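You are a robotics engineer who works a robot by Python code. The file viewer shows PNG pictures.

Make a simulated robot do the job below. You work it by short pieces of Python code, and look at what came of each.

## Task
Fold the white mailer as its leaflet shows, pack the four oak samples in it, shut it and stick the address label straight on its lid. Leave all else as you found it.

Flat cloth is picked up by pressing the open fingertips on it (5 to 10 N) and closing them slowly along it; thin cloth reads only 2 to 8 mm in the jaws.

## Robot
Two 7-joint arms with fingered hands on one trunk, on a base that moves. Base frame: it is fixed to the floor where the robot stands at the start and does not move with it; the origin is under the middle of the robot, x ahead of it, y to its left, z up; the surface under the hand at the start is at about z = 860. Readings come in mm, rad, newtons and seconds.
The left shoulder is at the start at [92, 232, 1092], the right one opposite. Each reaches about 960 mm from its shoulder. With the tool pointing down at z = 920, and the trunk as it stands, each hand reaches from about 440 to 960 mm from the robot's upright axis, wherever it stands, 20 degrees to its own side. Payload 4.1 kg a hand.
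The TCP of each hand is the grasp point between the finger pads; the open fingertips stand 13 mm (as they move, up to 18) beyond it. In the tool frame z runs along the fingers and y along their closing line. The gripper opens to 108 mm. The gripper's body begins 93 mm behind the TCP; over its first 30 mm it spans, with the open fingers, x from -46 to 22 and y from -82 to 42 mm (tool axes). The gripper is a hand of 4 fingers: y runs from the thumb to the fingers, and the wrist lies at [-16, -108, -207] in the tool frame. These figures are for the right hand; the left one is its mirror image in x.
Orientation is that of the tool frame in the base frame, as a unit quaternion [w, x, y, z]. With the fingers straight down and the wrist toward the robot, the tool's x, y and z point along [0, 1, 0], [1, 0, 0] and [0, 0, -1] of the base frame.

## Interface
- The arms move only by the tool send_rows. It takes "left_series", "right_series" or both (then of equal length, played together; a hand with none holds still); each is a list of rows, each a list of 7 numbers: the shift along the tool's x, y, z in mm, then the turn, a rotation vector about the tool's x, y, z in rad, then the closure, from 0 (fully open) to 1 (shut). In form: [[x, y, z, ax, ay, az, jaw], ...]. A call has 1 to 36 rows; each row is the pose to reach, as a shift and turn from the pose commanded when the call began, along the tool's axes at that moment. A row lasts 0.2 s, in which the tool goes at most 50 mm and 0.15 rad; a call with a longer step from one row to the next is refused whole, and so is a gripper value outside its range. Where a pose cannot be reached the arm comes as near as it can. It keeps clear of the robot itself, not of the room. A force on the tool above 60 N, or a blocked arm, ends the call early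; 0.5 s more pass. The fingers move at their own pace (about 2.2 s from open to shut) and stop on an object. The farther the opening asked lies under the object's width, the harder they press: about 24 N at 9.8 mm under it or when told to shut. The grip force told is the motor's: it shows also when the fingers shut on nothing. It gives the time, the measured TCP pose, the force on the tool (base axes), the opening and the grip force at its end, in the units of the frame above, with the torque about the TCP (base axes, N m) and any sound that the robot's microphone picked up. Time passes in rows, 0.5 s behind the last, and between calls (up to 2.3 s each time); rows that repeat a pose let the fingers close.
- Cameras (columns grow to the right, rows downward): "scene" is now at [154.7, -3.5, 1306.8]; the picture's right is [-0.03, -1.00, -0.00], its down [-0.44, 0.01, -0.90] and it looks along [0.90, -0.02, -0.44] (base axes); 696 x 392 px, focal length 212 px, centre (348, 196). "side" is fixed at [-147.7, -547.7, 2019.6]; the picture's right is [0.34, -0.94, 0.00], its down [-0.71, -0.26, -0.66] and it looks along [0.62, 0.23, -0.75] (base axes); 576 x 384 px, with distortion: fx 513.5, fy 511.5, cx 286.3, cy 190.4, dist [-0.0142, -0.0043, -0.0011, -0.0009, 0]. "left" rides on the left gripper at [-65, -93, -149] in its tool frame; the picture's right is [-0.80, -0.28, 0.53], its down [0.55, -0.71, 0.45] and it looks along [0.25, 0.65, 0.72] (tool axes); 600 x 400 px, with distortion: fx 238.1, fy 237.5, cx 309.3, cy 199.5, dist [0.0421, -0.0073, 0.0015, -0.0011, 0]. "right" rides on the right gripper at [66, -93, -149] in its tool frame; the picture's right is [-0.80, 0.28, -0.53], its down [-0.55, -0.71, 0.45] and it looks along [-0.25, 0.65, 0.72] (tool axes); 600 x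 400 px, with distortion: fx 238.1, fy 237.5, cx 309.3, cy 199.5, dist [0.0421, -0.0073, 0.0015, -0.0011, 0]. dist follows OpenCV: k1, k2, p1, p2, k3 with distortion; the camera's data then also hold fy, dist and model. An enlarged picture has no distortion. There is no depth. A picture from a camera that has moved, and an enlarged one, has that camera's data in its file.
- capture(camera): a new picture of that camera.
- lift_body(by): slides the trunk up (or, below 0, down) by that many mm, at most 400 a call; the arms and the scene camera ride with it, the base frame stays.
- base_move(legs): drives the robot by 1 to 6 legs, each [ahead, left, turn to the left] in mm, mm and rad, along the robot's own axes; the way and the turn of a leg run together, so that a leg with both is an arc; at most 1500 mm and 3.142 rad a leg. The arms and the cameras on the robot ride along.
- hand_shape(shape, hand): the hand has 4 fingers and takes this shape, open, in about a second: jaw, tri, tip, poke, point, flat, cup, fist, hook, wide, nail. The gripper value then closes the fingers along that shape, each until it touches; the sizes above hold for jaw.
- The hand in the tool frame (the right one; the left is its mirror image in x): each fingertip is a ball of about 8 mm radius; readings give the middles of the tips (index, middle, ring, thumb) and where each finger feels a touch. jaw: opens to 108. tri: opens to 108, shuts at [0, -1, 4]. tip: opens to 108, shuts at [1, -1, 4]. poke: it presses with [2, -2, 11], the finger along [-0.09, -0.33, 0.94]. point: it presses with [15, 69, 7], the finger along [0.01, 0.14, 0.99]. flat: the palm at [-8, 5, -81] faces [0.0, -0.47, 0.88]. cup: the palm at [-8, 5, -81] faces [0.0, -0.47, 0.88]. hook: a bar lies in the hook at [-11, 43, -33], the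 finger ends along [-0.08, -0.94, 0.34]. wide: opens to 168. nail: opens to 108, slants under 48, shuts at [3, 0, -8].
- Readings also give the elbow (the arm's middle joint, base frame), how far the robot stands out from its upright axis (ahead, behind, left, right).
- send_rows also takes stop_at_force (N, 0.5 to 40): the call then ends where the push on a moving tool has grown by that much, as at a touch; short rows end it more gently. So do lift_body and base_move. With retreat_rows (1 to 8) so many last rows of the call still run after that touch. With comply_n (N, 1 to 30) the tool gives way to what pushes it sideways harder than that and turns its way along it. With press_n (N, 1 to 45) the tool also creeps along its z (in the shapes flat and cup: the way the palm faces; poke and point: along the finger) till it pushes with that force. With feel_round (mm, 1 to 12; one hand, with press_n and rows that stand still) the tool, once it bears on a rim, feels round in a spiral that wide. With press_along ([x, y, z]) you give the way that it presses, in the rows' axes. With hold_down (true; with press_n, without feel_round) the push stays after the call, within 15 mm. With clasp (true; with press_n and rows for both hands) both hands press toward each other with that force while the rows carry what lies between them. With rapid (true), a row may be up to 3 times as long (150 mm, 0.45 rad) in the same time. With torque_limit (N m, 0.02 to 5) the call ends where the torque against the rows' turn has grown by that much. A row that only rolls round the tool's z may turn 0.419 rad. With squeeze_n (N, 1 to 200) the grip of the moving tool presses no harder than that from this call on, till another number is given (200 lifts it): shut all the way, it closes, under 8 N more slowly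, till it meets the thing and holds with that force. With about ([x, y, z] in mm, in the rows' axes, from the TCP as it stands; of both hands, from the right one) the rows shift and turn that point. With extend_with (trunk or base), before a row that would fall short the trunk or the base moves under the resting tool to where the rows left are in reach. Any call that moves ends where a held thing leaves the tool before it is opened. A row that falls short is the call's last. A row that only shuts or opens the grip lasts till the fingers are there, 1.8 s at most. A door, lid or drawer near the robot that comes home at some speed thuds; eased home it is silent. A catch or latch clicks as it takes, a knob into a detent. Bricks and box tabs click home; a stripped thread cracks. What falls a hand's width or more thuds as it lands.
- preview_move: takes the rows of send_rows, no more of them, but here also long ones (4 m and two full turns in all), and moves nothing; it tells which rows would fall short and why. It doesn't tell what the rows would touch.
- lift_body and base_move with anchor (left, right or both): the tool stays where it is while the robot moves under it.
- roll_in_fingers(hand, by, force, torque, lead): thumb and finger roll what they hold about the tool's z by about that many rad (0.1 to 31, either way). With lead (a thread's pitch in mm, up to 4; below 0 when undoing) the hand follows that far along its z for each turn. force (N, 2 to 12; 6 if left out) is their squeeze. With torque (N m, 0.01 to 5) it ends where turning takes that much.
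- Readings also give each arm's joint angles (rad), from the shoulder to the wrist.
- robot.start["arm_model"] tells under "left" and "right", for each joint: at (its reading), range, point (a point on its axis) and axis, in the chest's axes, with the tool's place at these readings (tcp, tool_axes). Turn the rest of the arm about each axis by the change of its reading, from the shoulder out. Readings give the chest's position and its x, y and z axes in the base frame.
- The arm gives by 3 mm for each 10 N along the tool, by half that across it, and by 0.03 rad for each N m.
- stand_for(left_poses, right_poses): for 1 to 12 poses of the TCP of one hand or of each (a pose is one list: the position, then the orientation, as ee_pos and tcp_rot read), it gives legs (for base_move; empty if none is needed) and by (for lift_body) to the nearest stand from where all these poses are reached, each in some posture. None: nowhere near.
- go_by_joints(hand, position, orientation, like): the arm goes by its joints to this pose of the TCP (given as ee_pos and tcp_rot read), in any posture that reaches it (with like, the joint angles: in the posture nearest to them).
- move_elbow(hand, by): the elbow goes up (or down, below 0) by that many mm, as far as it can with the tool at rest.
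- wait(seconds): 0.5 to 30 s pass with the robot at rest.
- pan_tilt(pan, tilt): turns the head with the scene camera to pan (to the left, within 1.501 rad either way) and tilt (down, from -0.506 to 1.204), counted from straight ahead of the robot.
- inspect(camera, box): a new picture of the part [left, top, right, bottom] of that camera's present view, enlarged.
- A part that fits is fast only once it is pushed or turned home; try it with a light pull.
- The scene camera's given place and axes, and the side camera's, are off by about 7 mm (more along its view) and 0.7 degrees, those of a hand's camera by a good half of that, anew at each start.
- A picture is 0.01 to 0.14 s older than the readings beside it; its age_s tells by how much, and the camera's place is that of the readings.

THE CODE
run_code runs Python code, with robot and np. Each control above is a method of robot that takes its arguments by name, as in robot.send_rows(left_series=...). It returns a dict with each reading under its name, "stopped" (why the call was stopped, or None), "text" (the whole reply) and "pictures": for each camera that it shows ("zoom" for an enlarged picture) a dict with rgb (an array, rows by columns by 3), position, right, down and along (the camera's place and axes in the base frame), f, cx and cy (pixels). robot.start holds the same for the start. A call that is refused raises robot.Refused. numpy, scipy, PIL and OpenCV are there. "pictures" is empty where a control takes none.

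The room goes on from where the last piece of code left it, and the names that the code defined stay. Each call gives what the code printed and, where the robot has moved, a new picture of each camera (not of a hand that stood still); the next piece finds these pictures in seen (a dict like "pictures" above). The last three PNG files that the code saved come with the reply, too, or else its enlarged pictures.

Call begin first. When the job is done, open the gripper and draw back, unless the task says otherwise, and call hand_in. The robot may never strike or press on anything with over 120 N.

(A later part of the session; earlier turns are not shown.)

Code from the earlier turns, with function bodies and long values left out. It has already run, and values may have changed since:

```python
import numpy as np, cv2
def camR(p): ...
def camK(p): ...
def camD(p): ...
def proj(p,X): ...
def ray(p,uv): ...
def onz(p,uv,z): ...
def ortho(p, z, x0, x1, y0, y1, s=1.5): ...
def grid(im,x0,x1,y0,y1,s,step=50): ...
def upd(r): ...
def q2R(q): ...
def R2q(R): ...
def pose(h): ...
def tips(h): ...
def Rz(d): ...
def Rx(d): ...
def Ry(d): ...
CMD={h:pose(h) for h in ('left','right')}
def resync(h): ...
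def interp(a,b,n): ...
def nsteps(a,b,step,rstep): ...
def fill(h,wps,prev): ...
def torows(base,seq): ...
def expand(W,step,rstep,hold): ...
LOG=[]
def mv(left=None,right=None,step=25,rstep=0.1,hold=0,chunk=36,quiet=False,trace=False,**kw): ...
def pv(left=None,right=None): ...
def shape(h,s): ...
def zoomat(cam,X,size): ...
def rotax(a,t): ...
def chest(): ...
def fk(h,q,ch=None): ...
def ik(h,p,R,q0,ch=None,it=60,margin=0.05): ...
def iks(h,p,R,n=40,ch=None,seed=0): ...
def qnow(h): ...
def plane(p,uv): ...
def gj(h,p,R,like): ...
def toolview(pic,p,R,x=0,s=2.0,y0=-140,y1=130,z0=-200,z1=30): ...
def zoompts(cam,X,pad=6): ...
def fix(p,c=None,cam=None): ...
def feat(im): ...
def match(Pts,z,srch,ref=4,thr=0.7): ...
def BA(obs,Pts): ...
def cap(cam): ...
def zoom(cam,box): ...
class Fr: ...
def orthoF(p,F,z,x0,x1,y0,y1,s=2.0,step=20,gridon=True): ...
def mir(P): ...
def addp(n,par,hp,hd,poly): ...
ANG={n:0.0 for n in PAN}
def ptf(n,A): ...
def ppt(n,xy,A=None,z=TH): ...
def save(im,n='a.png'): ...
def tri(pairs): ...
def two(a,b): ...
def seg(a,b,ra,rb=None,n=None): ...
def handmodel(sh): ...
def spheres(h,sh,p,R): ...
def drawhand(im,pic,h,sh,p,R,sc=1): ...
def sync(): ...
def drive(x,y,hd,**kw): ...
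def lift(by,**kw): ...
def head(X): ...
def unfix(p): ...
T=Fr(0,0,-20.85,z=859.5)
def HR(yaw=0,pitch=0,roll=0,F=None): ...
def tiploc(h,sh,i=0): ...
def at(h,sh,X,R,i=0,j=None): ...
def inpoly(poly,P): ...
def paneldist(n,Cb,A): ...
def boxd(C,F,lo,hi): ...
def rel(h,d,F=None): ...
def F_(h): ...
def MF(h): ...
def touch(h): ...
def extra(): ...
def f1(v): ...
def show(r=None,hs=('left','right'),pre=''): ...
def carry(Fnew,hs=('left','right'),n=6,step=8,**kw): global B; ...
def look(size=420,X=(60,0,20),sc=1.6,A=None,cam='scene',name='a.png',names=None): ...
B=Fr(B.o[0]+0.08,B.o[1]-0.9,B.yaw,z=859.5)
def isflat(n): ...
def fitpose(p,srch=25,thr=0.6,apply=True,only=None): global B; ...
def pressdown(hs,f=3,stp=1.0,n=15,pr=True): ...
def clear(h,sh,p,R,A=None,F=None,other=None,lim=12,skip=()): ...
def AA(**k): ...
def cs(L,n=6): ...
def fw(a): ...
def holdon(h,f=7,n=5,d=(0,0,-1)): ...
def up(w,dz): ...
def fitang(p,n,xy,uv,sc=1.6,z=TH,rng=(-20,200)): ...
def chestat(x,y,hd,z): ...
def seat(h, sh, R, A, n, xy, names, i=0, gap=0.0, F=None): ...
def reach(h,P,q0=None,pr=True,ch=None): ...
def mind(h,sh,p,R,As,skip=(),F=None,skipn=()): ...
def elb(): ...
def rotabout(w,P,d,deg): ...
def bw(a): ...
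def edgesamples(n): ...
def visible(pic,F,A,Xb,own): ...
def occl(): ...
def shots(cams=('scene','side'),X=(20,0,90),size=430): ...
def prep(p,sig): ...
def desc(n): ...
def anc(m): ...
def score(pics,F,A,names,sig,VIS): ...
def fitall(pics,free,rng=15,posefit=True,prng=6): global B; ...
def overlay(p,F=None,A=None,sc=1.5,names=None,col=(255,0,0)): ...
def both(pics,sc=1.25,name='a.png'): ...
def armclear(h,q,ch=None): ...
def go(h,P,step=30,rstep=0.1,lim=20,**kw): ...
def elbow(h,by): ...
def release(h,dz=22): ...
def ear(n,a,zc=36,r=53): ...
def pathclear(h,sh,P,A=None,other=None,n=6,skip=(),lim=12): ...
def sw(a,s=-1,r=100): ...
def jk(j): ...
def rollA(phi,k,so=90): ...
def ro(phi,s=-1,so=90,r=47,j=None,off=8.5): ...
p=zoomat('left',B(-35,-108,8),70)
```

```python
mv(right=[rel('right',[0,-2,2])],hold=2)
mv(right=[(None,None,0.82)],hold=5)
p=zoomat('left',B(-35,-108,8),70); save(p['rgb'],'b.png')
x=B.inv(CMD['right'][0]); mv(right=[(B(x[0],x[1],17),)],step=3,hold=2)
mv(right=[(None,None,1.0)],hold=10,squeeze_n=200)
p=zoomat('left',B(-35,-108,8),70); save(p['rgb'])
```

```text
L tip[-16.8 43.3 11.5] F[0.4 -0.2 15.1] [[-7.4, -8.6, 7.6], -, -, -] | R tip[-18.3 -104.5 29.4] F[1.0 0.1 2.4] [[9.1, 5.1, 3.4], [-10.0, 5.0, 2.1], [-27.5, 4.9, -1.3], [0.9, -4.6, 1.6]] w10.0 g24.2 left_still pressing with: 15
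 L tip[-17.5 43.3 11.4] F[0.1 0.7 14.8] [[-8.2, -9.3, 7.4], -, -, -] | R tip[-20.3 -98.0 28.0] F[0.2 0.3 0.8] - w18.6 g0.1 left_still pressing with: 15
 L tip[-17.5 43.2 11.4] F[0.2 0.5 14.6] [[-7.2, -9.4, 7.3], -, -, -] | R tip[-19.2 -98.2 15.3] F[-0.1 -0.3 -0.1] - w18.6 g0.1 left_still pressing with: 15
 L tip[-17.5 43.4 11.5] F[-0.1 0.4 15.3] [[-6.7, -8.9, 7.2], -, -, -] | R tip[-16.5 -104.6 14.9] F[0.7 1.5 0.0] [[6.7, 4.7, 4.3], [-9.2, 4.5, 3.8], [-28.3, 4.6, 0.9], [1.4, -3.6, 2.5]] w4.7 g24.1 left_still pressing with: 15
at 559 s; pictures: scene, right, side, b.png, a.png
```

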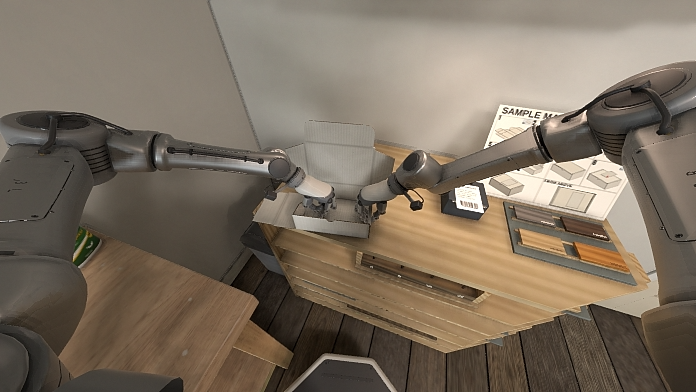

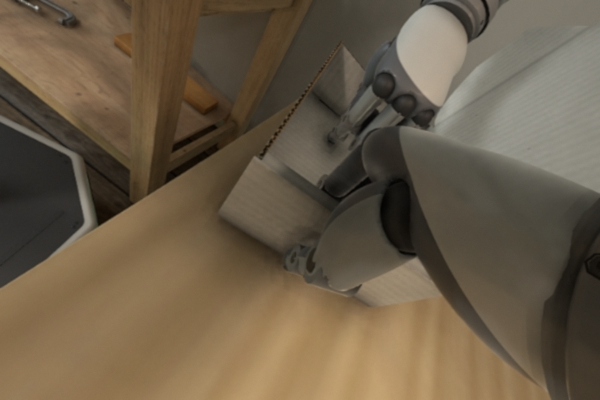

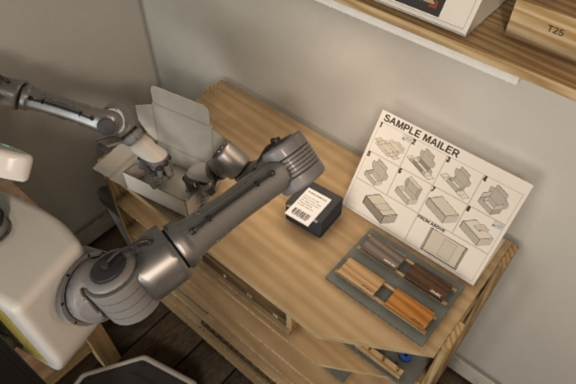

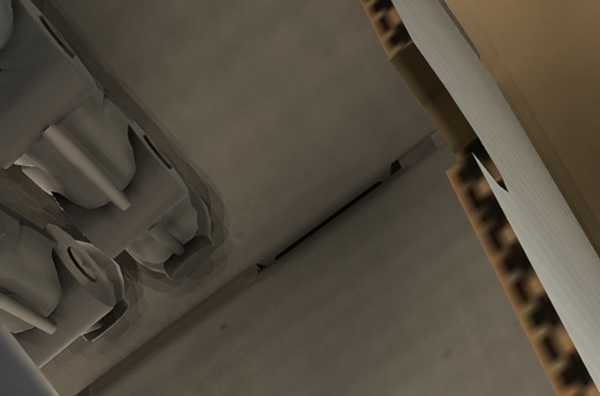

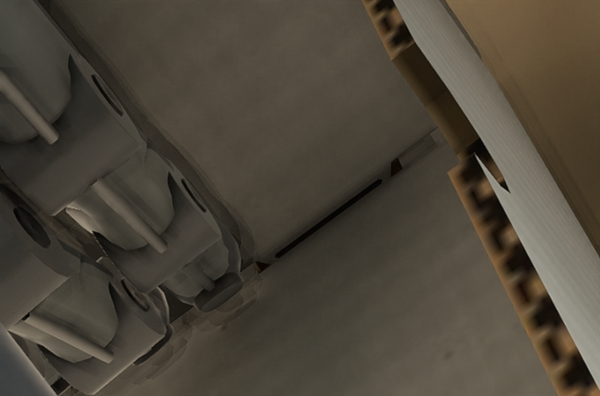

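```python
print(set(l.split(':')[0] for t in LOG for l in t.split('\n')))
mv(right=[(None,None,0.6)],hold=4)
go('right',[rel('right',[0,0,75])],step=10)
go('right',[rel('right',[0,-90,40])],step=15); elb()
ANG.update(soR=90,stR=90,siR=90,feR=90,beR=90)
pics=shots(); fitall(pics,['front','back','lid','soR'],rng=6); both(pics,name='b.png')
p1=zoomat('left',B(-35,-108,8),70); p2=zoomat('scene',B(20,-108,35),130); p3=zoomat('side',B(0,-112,50),160)
save(np.vstack([np.hstack([p1['rgb'][:380,:570],p3['rgb'][:380,:570]]),np.hstack([p2['rgb'][:380,:690],np.zeros((380,450,3),np.uint8)])]))
```

```text
{"right joints allow a turn about the tool's z of", 'right_mean force', 'left_still pressing with', 'right_shape', 'left_mean force', 'left_tcp_rot', 'trunk travel left (down, up)', 'right_force', 'stands out', 'left_moment', 'left_force', 'left_grip_force', 'chest axes', 'right_fingertips', 'right_tcp_rot', 'left_elbow', 'left_fingertips', 'left_ee_pos', 'right_joint angles', 'right_elbow', 'left_width', 'right_ee_pos', 'right_still pressing with', 'head pan, tilt', 'right_moment', 'right_touch', 'clock', 'left_joint angles', 'robot x, y, heading', "left joints allow a turn about the tool's z of", 'left_shape', 'left_touch', 'right_grip_force', 'right_width', 'right hand out of reach, approached as far as the arm can', 'chest position'}
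 L tip[-17.6 43.4 11.5] F[-0.1 0.8 14.7] [[-6.9, -9.3, 6.6], -, -, -] | R tip[-18.9 -82.9 16.0] F[-0.1 0.1 -0.1] - w44.3 g0.1 left_still pressing with: 15
 L tip[-17.1 43.4 11.6] F[0.1 0.3 14.7] [[-7.2, -8.9, 8.3], -, -, -] | R tip[-18.7 -84.2 89.9] F[-1.0 -0.3 0.2] - w44.3 g0.0 left_still pressing with: 15
 L tip[-16.2 42.8 12.2] F[1.6 1.0 13.6] [[-7.6, -9.2, 6.3], -, -, -] | R tip[-19.9 -174.1 131.7] F[-0.7 -0.6 -0.1] - w44.3 g0.0 left_still pressing with: 15
elbows T [320. 707. 362.] [ 541. -204.  519.] [ 1.281  1.025 -1.555  1.93   1.902 -0.56  -0.723] [ 1.836  1.08  -2.225  1.841 -0.335  0.473  1.695]
pose [0.0 0.9 -0.0] {'front': 91.0, 'back': 83.5, 'lid': 4.0, 'soR': 89.5}
at 565 s; pictures: scene, right, side, b.png, a.png
```

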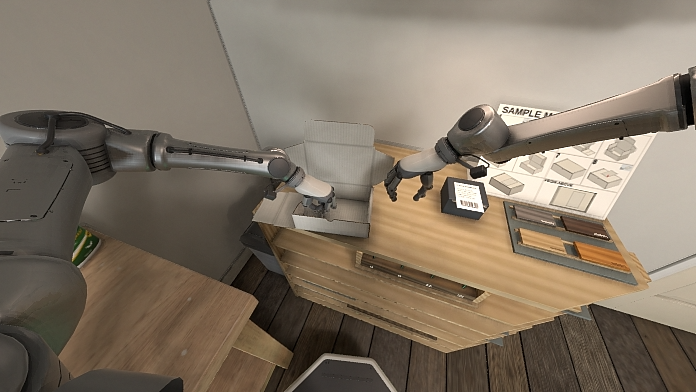

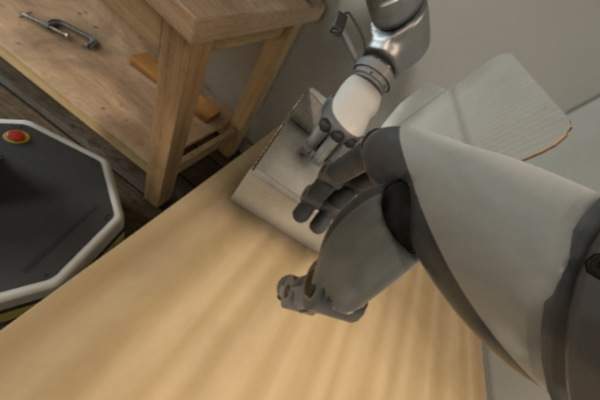

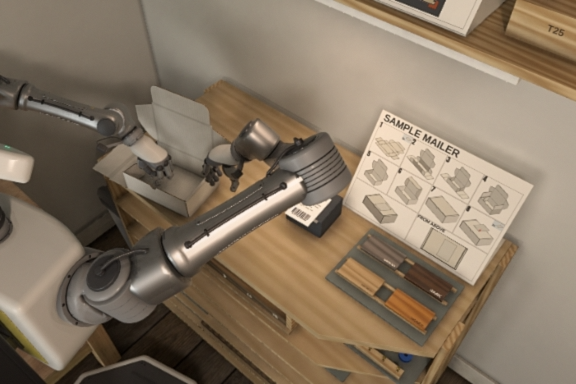

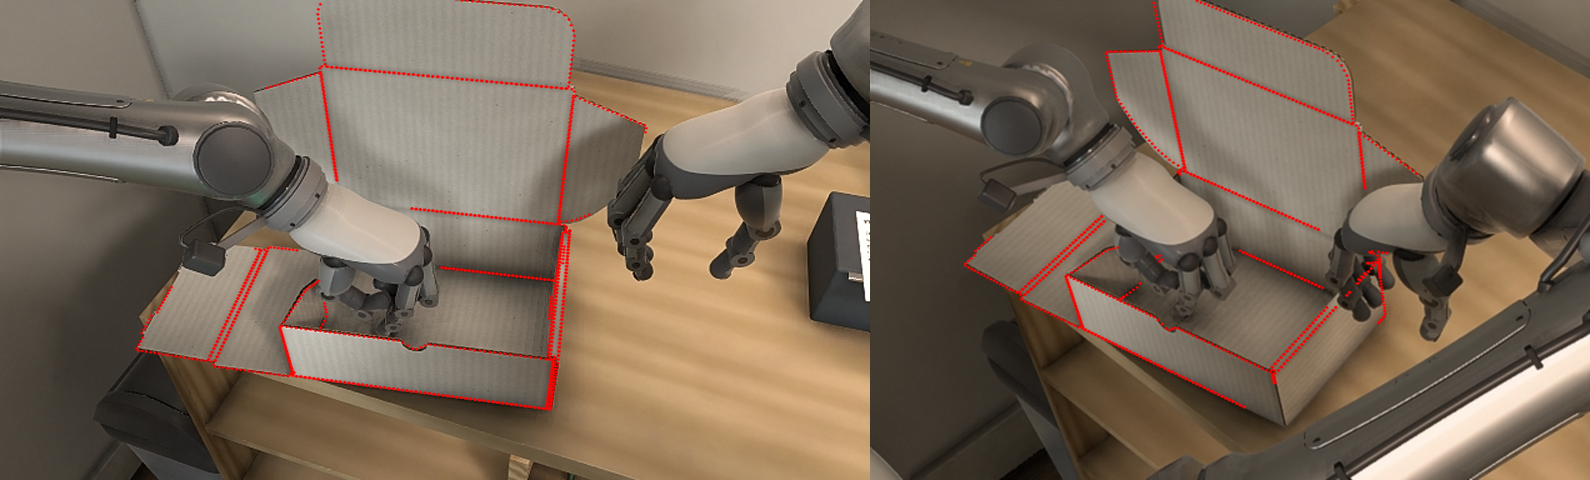

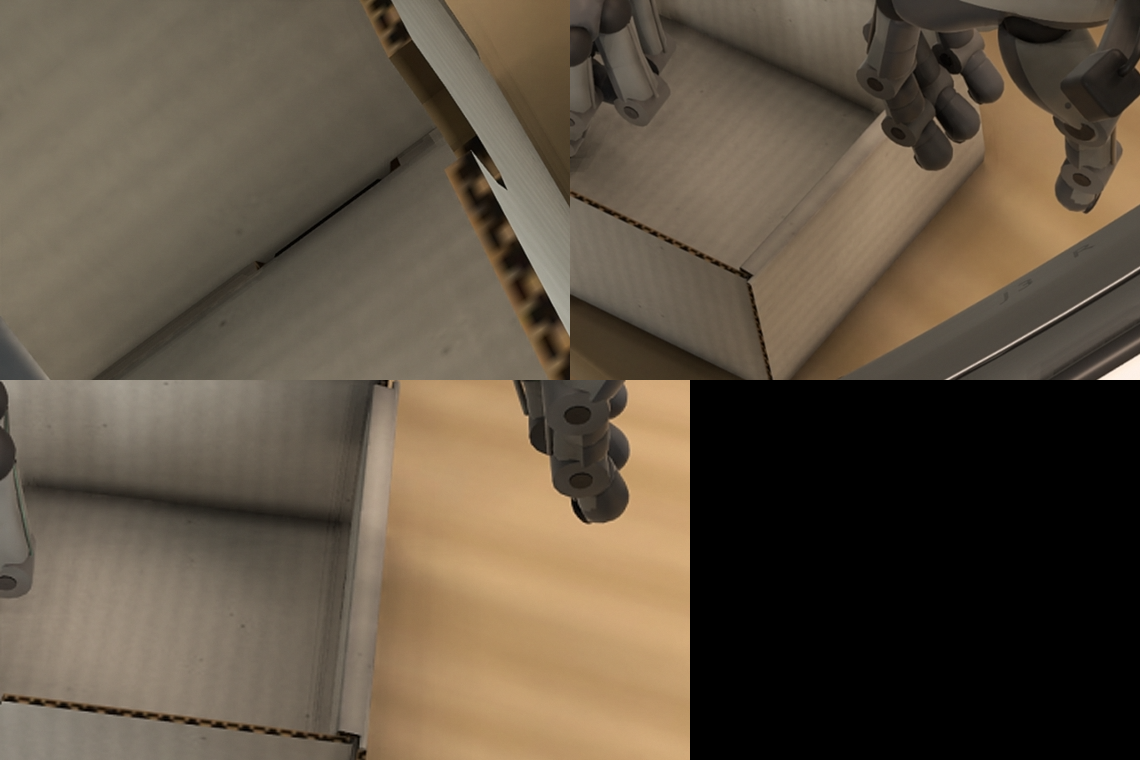

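```python
Rt=HR(90,10); wt=at('right','jaw0.6',B(5,-109,74.5+8+6),Rt,i=1,j=0.6)
print(cs(clear('right','jaw0.6',*wt[:2],lim=12)))
go('right',[up(wt,20),wt],step=12,hold=2); print(B.inv(tips('right')))
for i in range(14):
    mv(right=[rel('right',[0,0,-1.5])],hold=3)
    if MF('right')[2]>12: break
p1=zoomat('left',B(-35,-108,8),70); save(p1['rgb'])
```

```text
tip1/stR:6.0 tip0/stR:6.3 tip1/siR:7.2 tip0/siR:7.6 tip1/soR:8.5 tip0/soR:8.7
 L tip[-17.2 42.2 11.0] F[0.7 0.2 16.0] [[-7.3, -9.3, 6.5], -, -, -] | R tip[-14.8 -107.0 90.8] F[0.1 0.0 0.3] - w44.3 g0.1 left_still pressing with: 15
[[ -14.837 -107.049   90.823]
 [   3.667 -108.524   90.252]
 [  22.266 -107.937   94.197]
 [  -3.577 -166.462   81.281]]
 L tip[-16.6 40.9 11.3] F[0.1 1.3 14.8] [[-7.0, -9.2, 7.3], -, -, -] | R tip[-14.4 -106.6 90.1] F[0.0 -0.2 0.1] - w44.3 g0.1 left_still pressing with: 15
 L tip[-17.2 42.4 11.0] F[0.5 0.4 15.5] [[-8.3, -8.7, 7.6], -, -, -] | R tip[-15.1 -107.9 88.5] F[-0.1 0.1 0.4] - w44.3 g0.1 left_still pressing with: 15
 L tip[-17.2 42.5 11.1] F[0.3 0.7 15.5] [[-8.3, -8.2, 7.4], -, -, -] | R tip[-15.3 -107.6 86.4] F[-0.3 -0.7 -0.3] - w44.3 g0.1 left_still pressing with: 15
 L tip[-17.2 42.7 11.1] F[0.4 0.4 15.2] [[-6.6, -8.6, 6.7], -, -, -] | R tip[-15.5 -107.1 85.1] F[-0.4 -0.2 0.1] - w44.3 g0.0 left_still pressing with: 15
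 L tip[-17.2 42.7 11.1] F[0.4 0.4 15.4] [[-6.6, -9.7, 6.8], -, -, -] | R tip[-14.8 -108.0 84.9] F[-0.3 -0.1 0.1] - w44.3 g0.0 left_still pressing with: 15
 L tip[-17.4 41.2 12.0] F[0.1 0.9 15.1] [[-6.7, -9.0, 7.6], -, -, -] | R tip[-13.6 -108.0 82.9] F[-0.2 -0.2 1.1] [-, [-9.0, 27.3, 10.4], -, -] w44.5 g0.1 left_still pressing with: 15
 L tip[-17.0 41.3 11.1] F[0.8 1.1 15.0] [[-7.0, -7.6, 8.2], -, -, -] | R tip[-14.2 -109.1 81.6] F[-1.2 0.1 4.5] [[9.5, 26.8, 10.4], [-9.5, 25.2, 9.8], -, -] w42.9 g0.0 left_still pressing with: 15 ; heard: click, click
 L tip[-17.0 41.4 11.1] F[0.3 0.7 15.1] [[-6.8, -7.8, 8.3], -, -, -] | R tip[-12.8 -109.3 81.3] F[0.0 0.5 5.8] [[7.8, 24.7, 9.0], [-10.3, 26.2, 9.1], -, -] w43.8 g0.0 left_still pressing with: 15
 L tip[-17.0 41.7 11.2] F[0.8 1.0 14.9] [[-6.6, -8.9, 7.7], -, -, -] | R tip[-15.2 -108.5 80.7] F[-0.5 0.6 7.4] [[9.9, 25.8, 8.6], [-10.3, 25.5, 10.4], -, -] w44.2 g0.0 left_still pressing with: 15
 L tip[-16.4 41.8 10.8] F[0.9 0.8 14.8] [[-7.2, -7.7, 7.5], -, -, -] | R tip[-12.4 -108.0 81.0] F[0.2 1.1 8.7] [[8.1, 24.9, 7.9], [-9.0, 26.1, 10.3], -, -] w44.4 g0.0 left_still pressing with: 15
 L tip[-16.6 41.8 12.1] F[0.1 0.4 15.4] [[-7.5, -8.4, 8.3], -, -, -] | R tip[-13.6 -107.3 80.4] F[0.3 1.9 10.5] [[8.4, 24.7, 7.2], [-8.1, 26.2, 9.2], -, -] w44.2 g0.0 left_still pressing with: 15
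 L tip[-16.9 42.2 10.9] F[-0.9 -0.1 16.3] [[-7.4, -8.5, 8.3], -, -, -] | R tip[-14.2 -106.2 75.2] F[0.3 5.6 7.2] [[9.9, 24.9, 4.9], [-9.8, 25.9, 6.2], [-27.6, 23.6, 3.2], -] w44.2 g0.1 left_still pressing with: 15
 L tip[-18.2 42.2 12.9] F[-1.4 0.5 14.6] [[-7.0, -8.4, 8.2], -, -, -] | R tip[-14.7 -105.7 74.5] F[0.1 7.7 6.4] [[8.6, 24.4, 4.7], [-9.8, 25.1, 5.1], [-28.3, 24.2, 3.0], -] w45.0 g0.0 left_still pressing with: 15
 L tip[-17.7 41.3 12.7] F[-1.4 0.1 15.7] [[-7.0, -4.9, 9.5], -, -, -] | R tip[-15.3 -106.3 69.2] F[0.4 7.1 4.8] [[9.1, 23.4, 4.5], [-10.3, 22.9, 3.7], -, -] w42.4 g0.0 left_still pressing with: 15
at 582 s; pictures: scene, right, side, a.png
```

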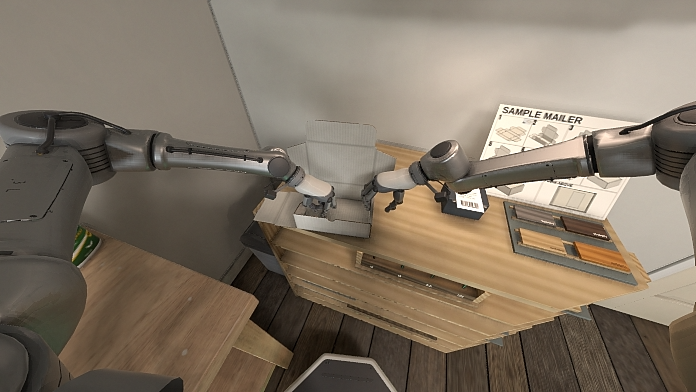

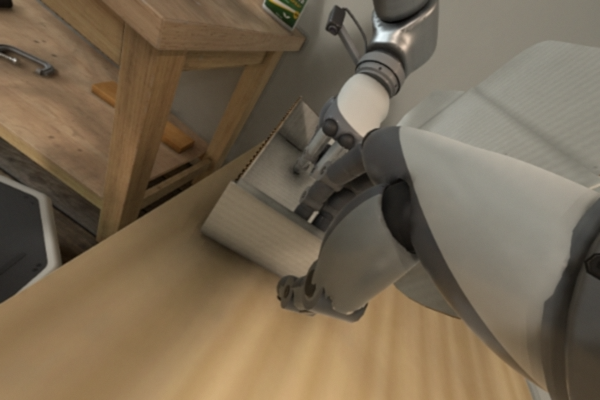

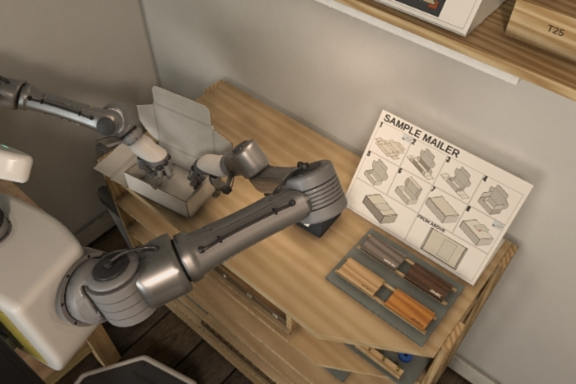

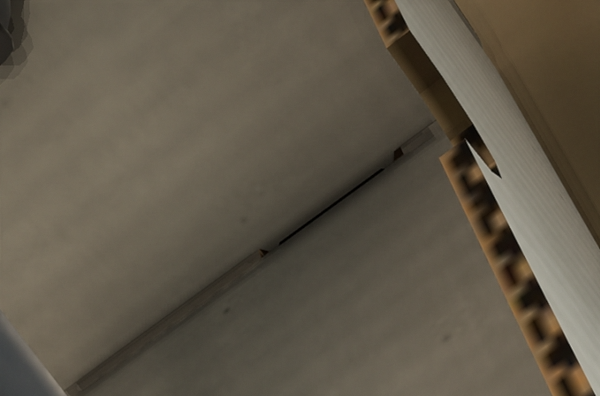

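```python
mv(right=[rel('right',[0,5,6]),rel('right',[0,5,50])],step=6)
go('right',[rel('right',[0,-60,50])],step=15,quiet=True)
release('left'); go('left',[rel('left',[0,-5,100])],step=15,quiet=True)
go('left',[(B(-30,230,170),HR(-85,5))],step=25,quiet=True); shape('left','flat')
pics=shots(); fitall(pics,['front','back','lid','feL','beL'],rng=6); both(pics,name='b.png')
print(T.inv(B.o),B.yaw-T.yaw)
pin=(B(-74,62,55),HR(0,0,8),0.55); o=reach('right',[(B(-60,-60,170),HR(45,0)),up(pin,80),pin])
Rf=HR(-90,10); wf=at('left','flat',B(-52,292,16),Rf,i=1); o=reach('left',[up(wf,100),wf]); print(armclear('left',o[-1][2]),cs(clear('left','flat',*wf[:2],lim=25)))
```

```text
L tip[-15.1 29.7 10.8] F[-0.5 6.0 16.5] [[-4.5, 8.4, 13.3], -, -, -] | R tip[-13.7 -105.1 120.0] F[-0.2 0.5 0.4] - w44.0 g0.0 left_still pressing with: 15
pose [3.8 -14.2 -0.2] {'front': 90.5, 'back': 84.5, 'lid': 3.0, 'feL': 87.5, 'beL': 98.0}
[607.682 350.298   0.   ] 10.983580031522594
   ik 0.0 0.0 [ 2.29  0.65 -2.51  2.2   0.06 -0.33  2.44] elbow T [496. -26. 644.] wrist T [513. 181. 377.]
   ik 0.0 0.0 [ 2.43  0.15 -2.33  2.13  0.88 -0.63  2.94] elbow T [415. 161. 634.] wrist T [426. 332. 338.]
   ik 0.0 0.0 [ 2.17  0.11 -2.31  2.06  0.77 -0.82  2.95] elbow T [476. 167. 553.] wrist T [426. 332. 258.]
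   ik 0.0 0.0 [ 1.06  1.47 -1.29  1.42  2.56 -1.31 -1.7 ] elbow T [160. 773. 398.] wrist T [458. 872. 265.]
   ik 0.0 0.0 [ 0.94  1.33 -1.31  1.28  2.54 -1.24 -1.84] elbow T [187. 767. 343.] wrist T [458. 872. 165.]
(-1.3770120149178595, 'spray') tip1/table:10.4 tip2/table:13.6 tip1/siL:20.0 f1/table:20.6
at 596 s; pictures: scene, right, left, side, b.png
```

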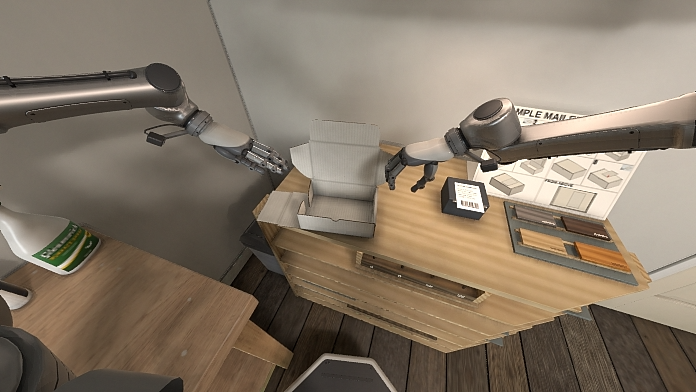

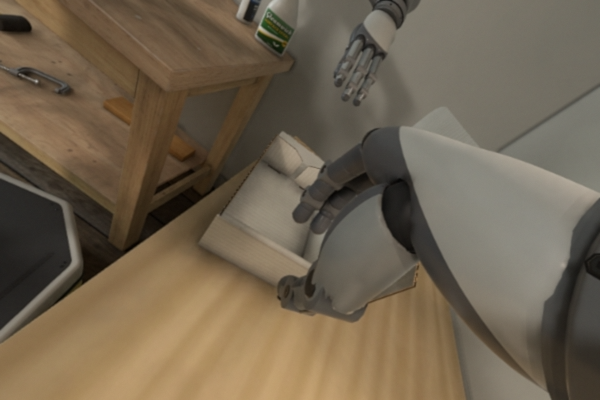

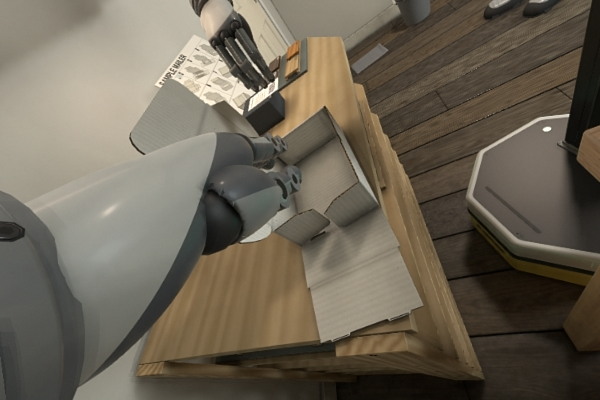

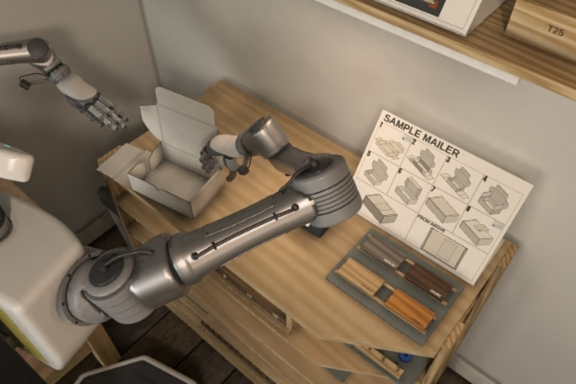

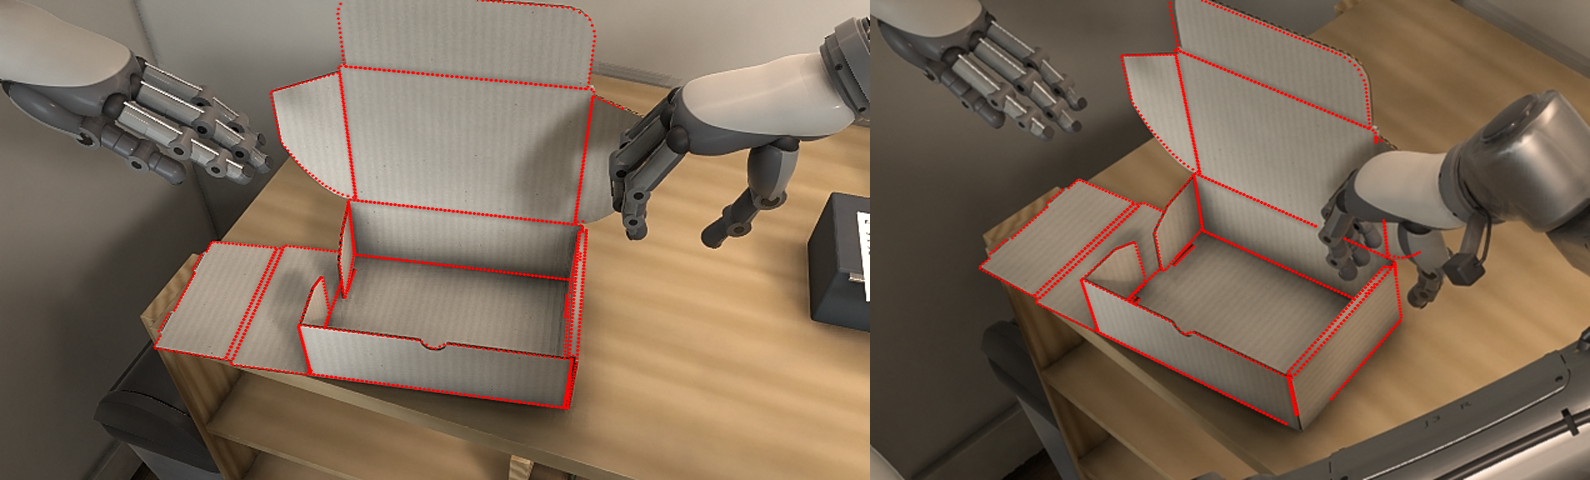

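```python
elbow('right',-180)
pin=(B(-74,62,55),HR(0,0,8),0.55)
go('right',[(B(-60,-80,170),HR(50,0),0.55),up(pin,85),up(pin,40)],hold=1); go('right',[pin],step=10,hold=2)
mv(right=[(None,None,1.0)],hold=6,squeeze_n=16); elb()
t=T(630,250,0); carry(Fr(t[0],t[1],T.yaw+2,z=B.o[2]),hs=('right',),n=6,step=6,rstep=0.03)
pics=shots(); fitall(pics,['front'],rng=3,prng=12); both(pics); print(T.inv(B.o),B.yaw-T.yaw)
```

```text
right elbow T [ 532. -262.  310.] [ 1.023  1.052 -0.962  1.698 -1.131  1.004  2.26 ] 
 L tip[-39.0 143.8 202.2] F[0.3 0.2 0.1] - | R tip[-43.1 71.5 94.9] F[-0.1 0.5 0.3] - w48.7 g0.1 
 L tip[-38.9 143.7 202.3] F[-0.1 0.4 0.3] - | R tip[-42.3 72.6 53.0] F[0.2 -0.0 -0.1] - w48.7 g0.0 
 L tip[-38.6 144.2 201.0] F[0.1 -0.0 0.0] - | R tip[-69.7 70.3 51.9] F[-0.1 0.1 0.2] [[5.7, -0.4, 3.3], [-10.4, -1.2, 4.0], [-26.7, -1.8, 0.4], [1.0, -4.3, 4.3]] w0.0 g15.9 
elbows T [178. 763. 446.] [570.  69. 431.] [ 1.325  1.482 -1.309  1.876  2.37  -1.018 -1.101] [ 1.735  0.326 -1.899  2.094  0.768 -1.314  2.505]
 L tip[-79.3 237.3 201.0] F[-0.2 -0.3 0.0] - | R tip[-70.7 71.4 53.3] F[-0.0 0.2 0.1] [[9.5, -1.9, 4.5], [-9.2, -2.2, 4.4], [-28.1, -1.2, 0.0], [0.8, -5.1, 2.9]] w0.0 g15.9 
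pose [-2.6 1.7 1.0] {'front': 88.0}
[627.394 251.635   0.   ] 3.0245007029463373
at 615 s; pictures: scene, right, side, a.png
```

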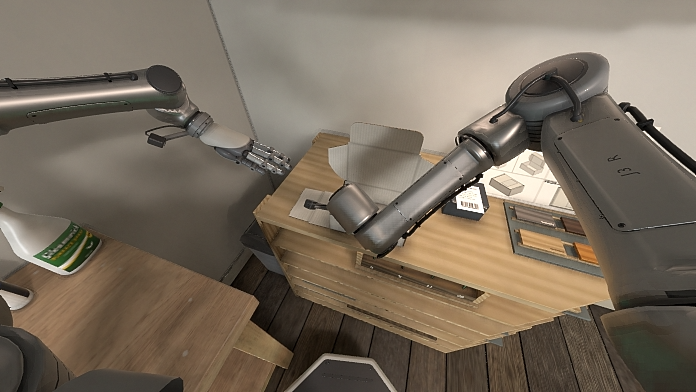

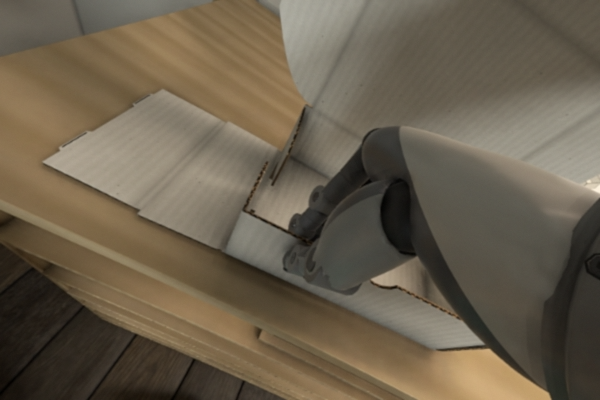

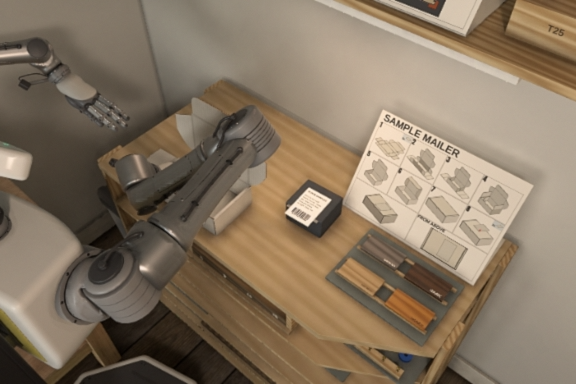

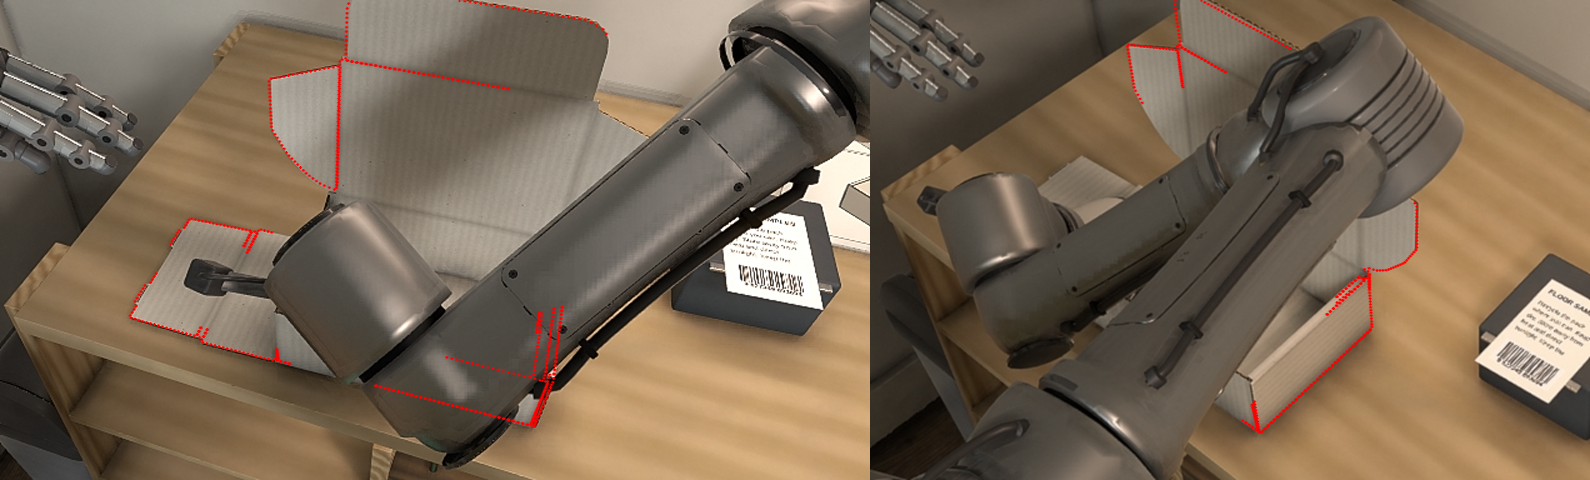

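```python
g0=CMD['right']; pv0=B(0,-116,0); ax=B.R@np.array([1.,0,0])
def tiltp(a): w=rotabout(g0,pv0,ax,a); return (w[0]+B.R@[a*0.6,0,0],w[1])
go('right',[tiltp(a) for a in (4,8,12,15)],step=6,hold=2)
Rf=HR(-90,10); wf=at('left','flat',B(-45,298,16),Rf,i=1)
go('left',[up(wf,110),up(wf,30)],hold=1); go('left',[up(wf,2)],step=6,hold=2); print(B.inv(tips('left'))); elb()
p=zoomat('scene',B(0,220,30),260); pr=cap('right'); save(np.hstack([p['rgb'][:392],pr['rgb'][:392]]))
```

```text
L tip[-72.7 236.9 201.0] F[0.2 -0.1 0.1] - | R tip[-56.6 51.6 99.5] F[0.1 -0.2 0.0] [[9.4, -0.8, 4.9], [-8.6, -1.2, 4.8], [-27.1, -3.3, -1.3], [-0.5, -4.2, 4.1]] w0.0 g15.9 
 L tip[-70.9 307.0 49.9] F[0.4 -0.3 -1.0] - | R tip[-59.7 50.3 100.3] F[-1.2 0.5 0.2] [[9.6, -0.7, 4.6], [-9.1, -2.2, 4.0], [-26.9, -1.4, -0.9], [-0.3, -4.0, 3.7]] w0.0 g16.2 
 L tip[-69.4 307.5 22.9] F[-0.1 -0.1 -0.1] - | R tip[-60.2 52.1 102.0] F[0.0 -0.1 -0.1] [[11.8, -0.4, 3.8], [-9.6, -0.1, 3.1], [-26.8, -1.6, -1.3], [0.8, -4.0, 4.4]] w0.0 g15.6 
[[-69.406 307.497  22.856]
 [-44.696 294.932  22.383]
 [-22.607 303.827  25.502]
 [-70.14  356.223  20.986]]
elbows T [253. 738. 324.] [590. -90. 431.] [ 1.042  1.147 -1.297  1.257  2.443 -1.26  -1.749] [ 1.623  0.733 -1.937  2.377  0.45  -1.29   2.695]
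at 622 s; pictures: scene, right, left, side, a.png
```

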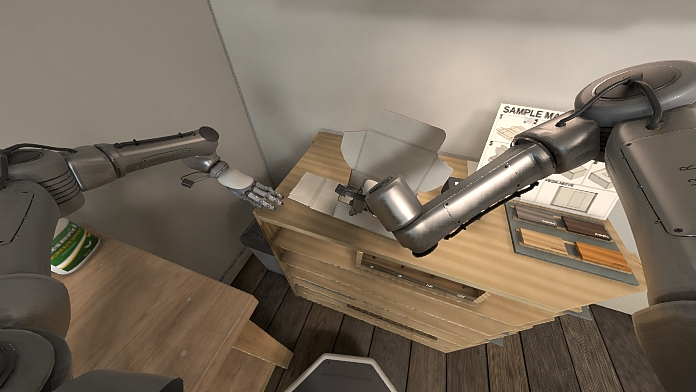

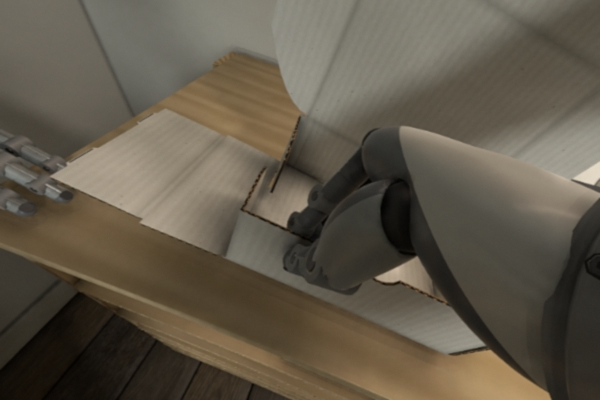

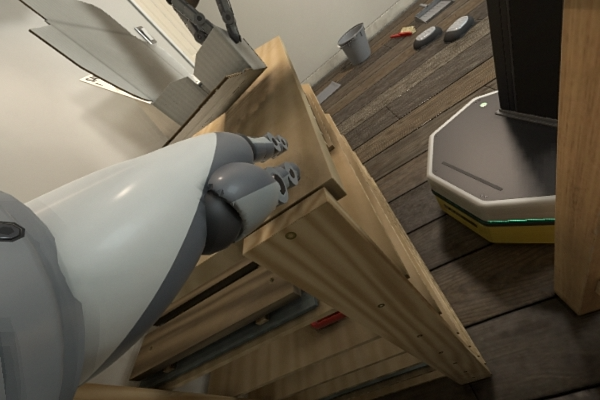

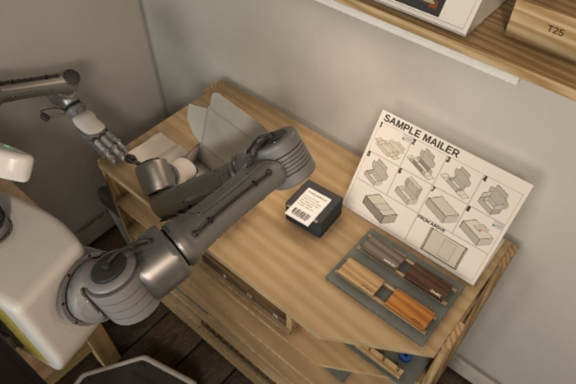

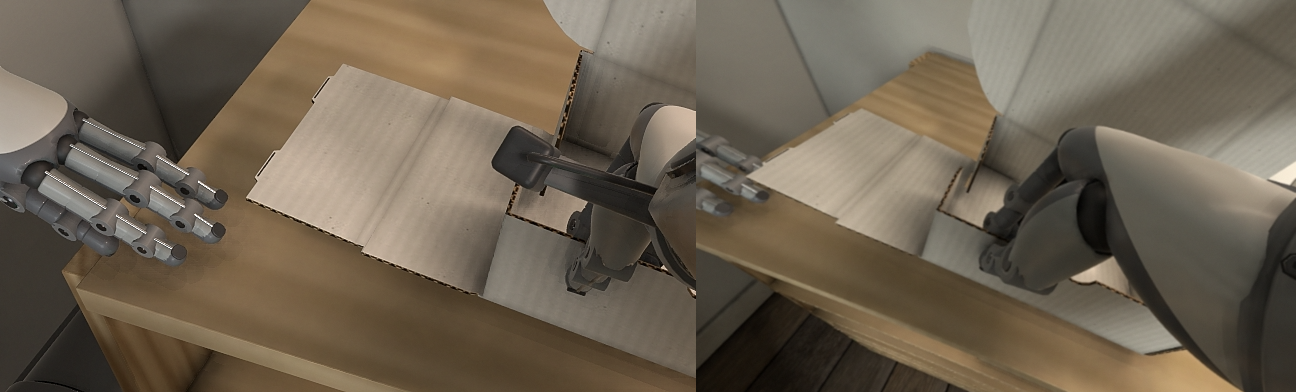

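```python
cs_=[B.inv(tri([(p,a),(pr,b)])) for a,b in [((247,199),(51,176)),((343,65),(165,109))]]; print(cs_)
assert cs_[0][2]>55 and cs_[1][2]>25
mv(left=[at('left','flat',B(-30,296,14),Rf,i=1)],step=6,hold=1)
mv(left=[at('left','flat',B(-20,212,14),Rf,i=1)],step=6,hold=2,stop_at_force=3)
mv(right=[tiltp(a) for a in (11,7,3)]+[up(g0,1)],step=5,hold=2)
mv(right=[(None,None,0.55)],hold=3,quiet=True); go('right',[rel('right',[0,0,70])],step=15)
go('right',[(B(-35,-40,175),HR(85,0),0.55)],quiet=True); shape('right','poke')
ANG.update(soL=14,stL=3,siL=3,front=90); pics=shots(); fitall(pics,['soL'],rng=8,prng=10); both(pics); elb()
```

```text
[array([-63.653, 247.692,  85.779]), array([ 70.624, 248.656,  76.206])]
 L tip[-54.1 306.9 18.3] F[0.4 0.7 -0.3] - | R tip[-58.4 52.8 101.6] F[1.3 -0.1 -0.7] [[10.3, -1.1, 4.5], [-10.0, -1.5, 4.0], [-27.2, -1.6, -1.6], [1.4, -3.8, 4.0]] w0.0 g15.5 
 L tip[-44.2 221.9 18.5] F[-0.1 -0.0 0.0] - | R tip[-60.3 50.1 102.3] F[0.1 0.1 -0.4] [[9.3, -2.5, 2.6], [-10.8, -1.5, 3.0], [-27.4, -1.2, -0.7], [1.3, -5.9, 4.3]] w0.0 g16.2 
 L tip[-44.2 222.0 18.0] F[0.1 0.1 -0.8] [-, [10.4, 84.5, -63.1], -, -] | R tip[-66.7 70.7 56.5] F[0.3 -0.6 0.7] [[9.1, -1.8, 4.1], [-10.5, -1.8, 2.9], [-27.4, -1.9, -0.5], [1.0, -5.1, 4.6]] w0.0 g15.6 
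 L tip[-44.4 221.9 18.5] F[-0.6 0.2 0.0] - | R tip[-38.0 69.8 125.6] F[-0.5 -0.1 -1.3] - w47.9 g0.1 
pose [4.0 -10.4 -4.1] {'soL': 24.5}
elbows T [280. 725. 320.] [ 514. -143.  612.] [ 1.068  1.066 -1.319  1.386  2.382 -1.098 -1.599] [ 2.157  0.944 -2.457  2.197  0.686  0.052  1.08 ]
at 640 s; pictures: scene, right, left, side, a.png
```

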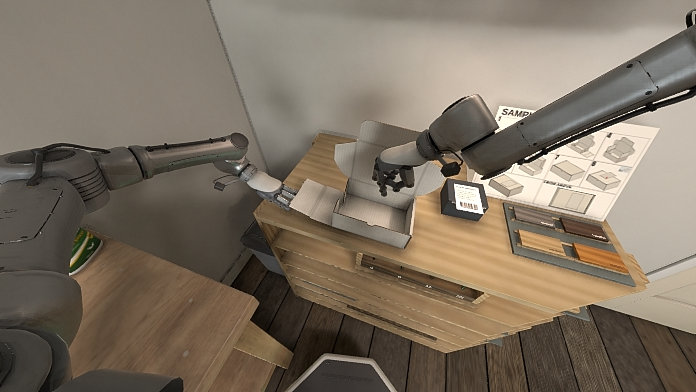

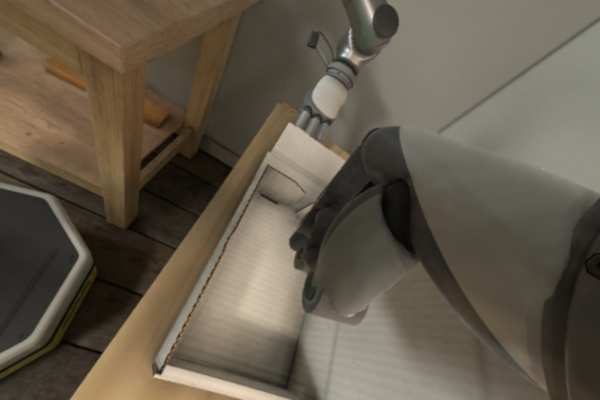

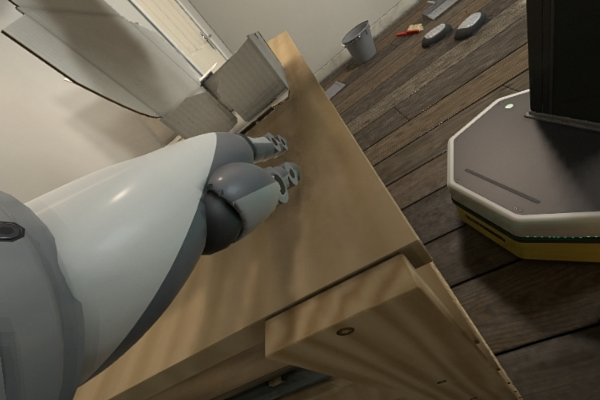

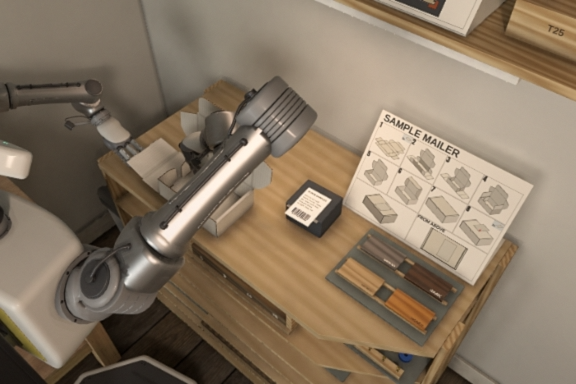

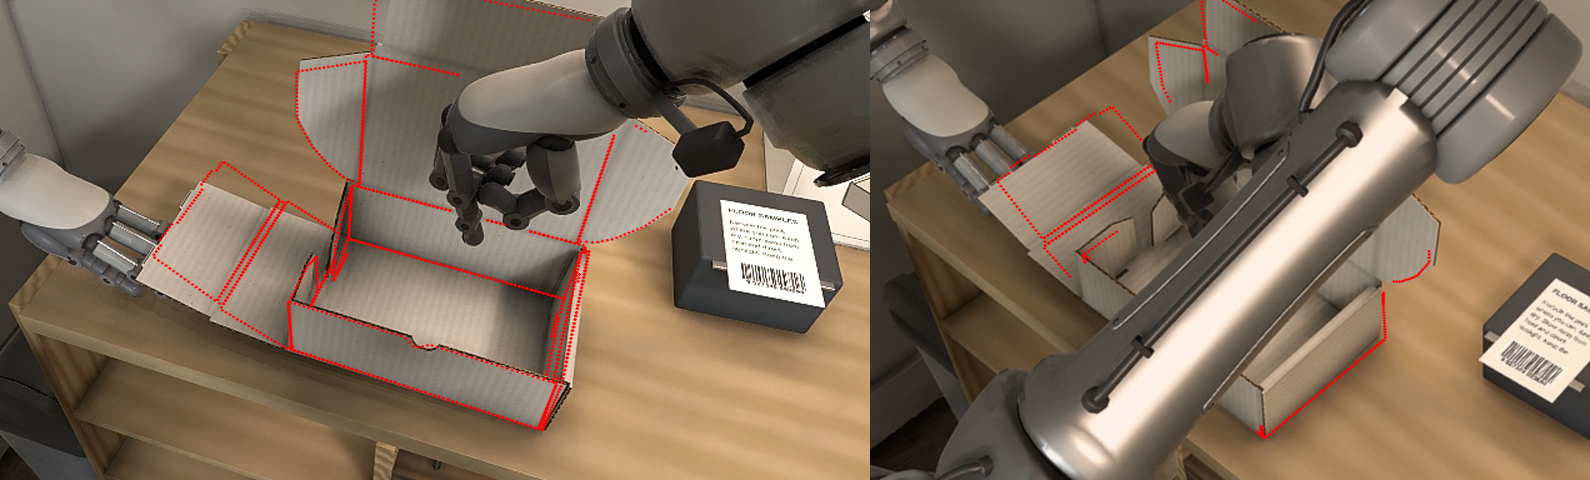

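```python
elbow('right',-220)
holdR=at('right','poke',B(-14,-22,10.5),HR(88,8))
print(cs(clear('right','poke',*holdR[:2],lim=25,skip=('tip0',))))
go('right',[up(holdR,100),up(holdR,25)],step=15,quiet=True); go('right',[up(holdR,1)],step=4,hold=1); holdon('right',12,n=8)
ANG['soL']=16; pics=shots(); fitall(pics,['front','back','soL','feL','beL'],rng=6,prng=8); both(pics,name='b.png')
for a in (22,35,50,70,86): print(a,cs(clear('left','flat',*sw(a,1)[:2],A=AA(soL=a,stL=3,siL=3),other=('right','poke',*pose('right')))))
go('left',[sw(a,1) for a in (20,30,40,50)],step=5,hold=3)
go('left',[sw(a,1) for a in (60,70,76)],step=5,hold=3)
ANG['soL']=78; pics=shots(); fitall(pics,['front','back','soL','stL'],rng=8); both(pics)
```

```text
right elbow T [ 548. -241.  394.] [ 1.302  1.086 -1.211  2.271  1.433 -0.883  0.215] 
f0/base:13.2 f0/table:15.7 th/siR:19.0 th/stR:20.9 th/feR:22.0 th/base:24.3
 L tip[-64.5 227.9 18.3] F[-0.7 0.6 -0.3] [-, [7.2, 85.1, -61.9], -, -] | R tip[-14.5 -21.2 13.0] F[0.1 0.5 2.1] [[4.5, 8.0, 13.6], -, -, -] 
hold L tip[-64.9 227.8 18.6] F[-0.1 0.4 -0.5] [-, [11.1, 88.2, -56.8], -, -] | R tip[-15.5 -23.7 9.4] F[0.7 0.2 10.0] [[5.6, 1.9, 11.2], -, -, -] right_still pressing with: 12
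pose [-5.7 -2.3 3.6] {'front': 90.0, 'back': 84.5, 'soL': 15.0, 'feL': 88.0, 'beL': 97.0}
22 f1/siL:0.0 f0/siL:0.3 tip0/siL:2.4 tip1/siL:3.4 f2/siL:4.8 tip2/siL:8.6
35 tip0/siL:0.0 tip1/siL:-0.0 f1/siL:1.6 f0/siL:2.8 tip2/siL:7.3 f2/siL:9.2
50 tip1/siL:-0.0 tip0/siL:3.2 f1/siL:5.7 f0/siL:9.2 tip2/siL:9.6
70 tip1/siL:-0.0 tip0/siL:6.3 f1/siL:9.7 tip2/siL:11.3
86 tip1/siL:0.0 tip0/siL:8.3 tip2/siL:11.9
 L tip[-30.3 195.4 78.1] F[0.1 0.8 -1.3] [-, [11.1, 124.2, -26.5], -, -] | R tip[-10.5 -19.6 11.1] F[-1.3 -4.0 11.2] [[4.0, 5.3, 11.0], -, -, -] right_still pressing with: 12
 L tip[-29.1 159.8 105.5] F[-0.5 1.1 -0.5] [-, [7.4, 128.0, -29.0], -, -] | R tip[-13.8 -27.4 13.0] F[0.9 2.9 9.8] [[6.7, -8.0, 7.5], -, -, -] right_still pressing with: 12
pose [-2.5 -6.3 0.2] {'front': 90.0, 'back': 84.0, 'soL': 92.5, 'stL': 2.5}
at 657 s; pictures: scene, right, left, side, b.png, a.png
```

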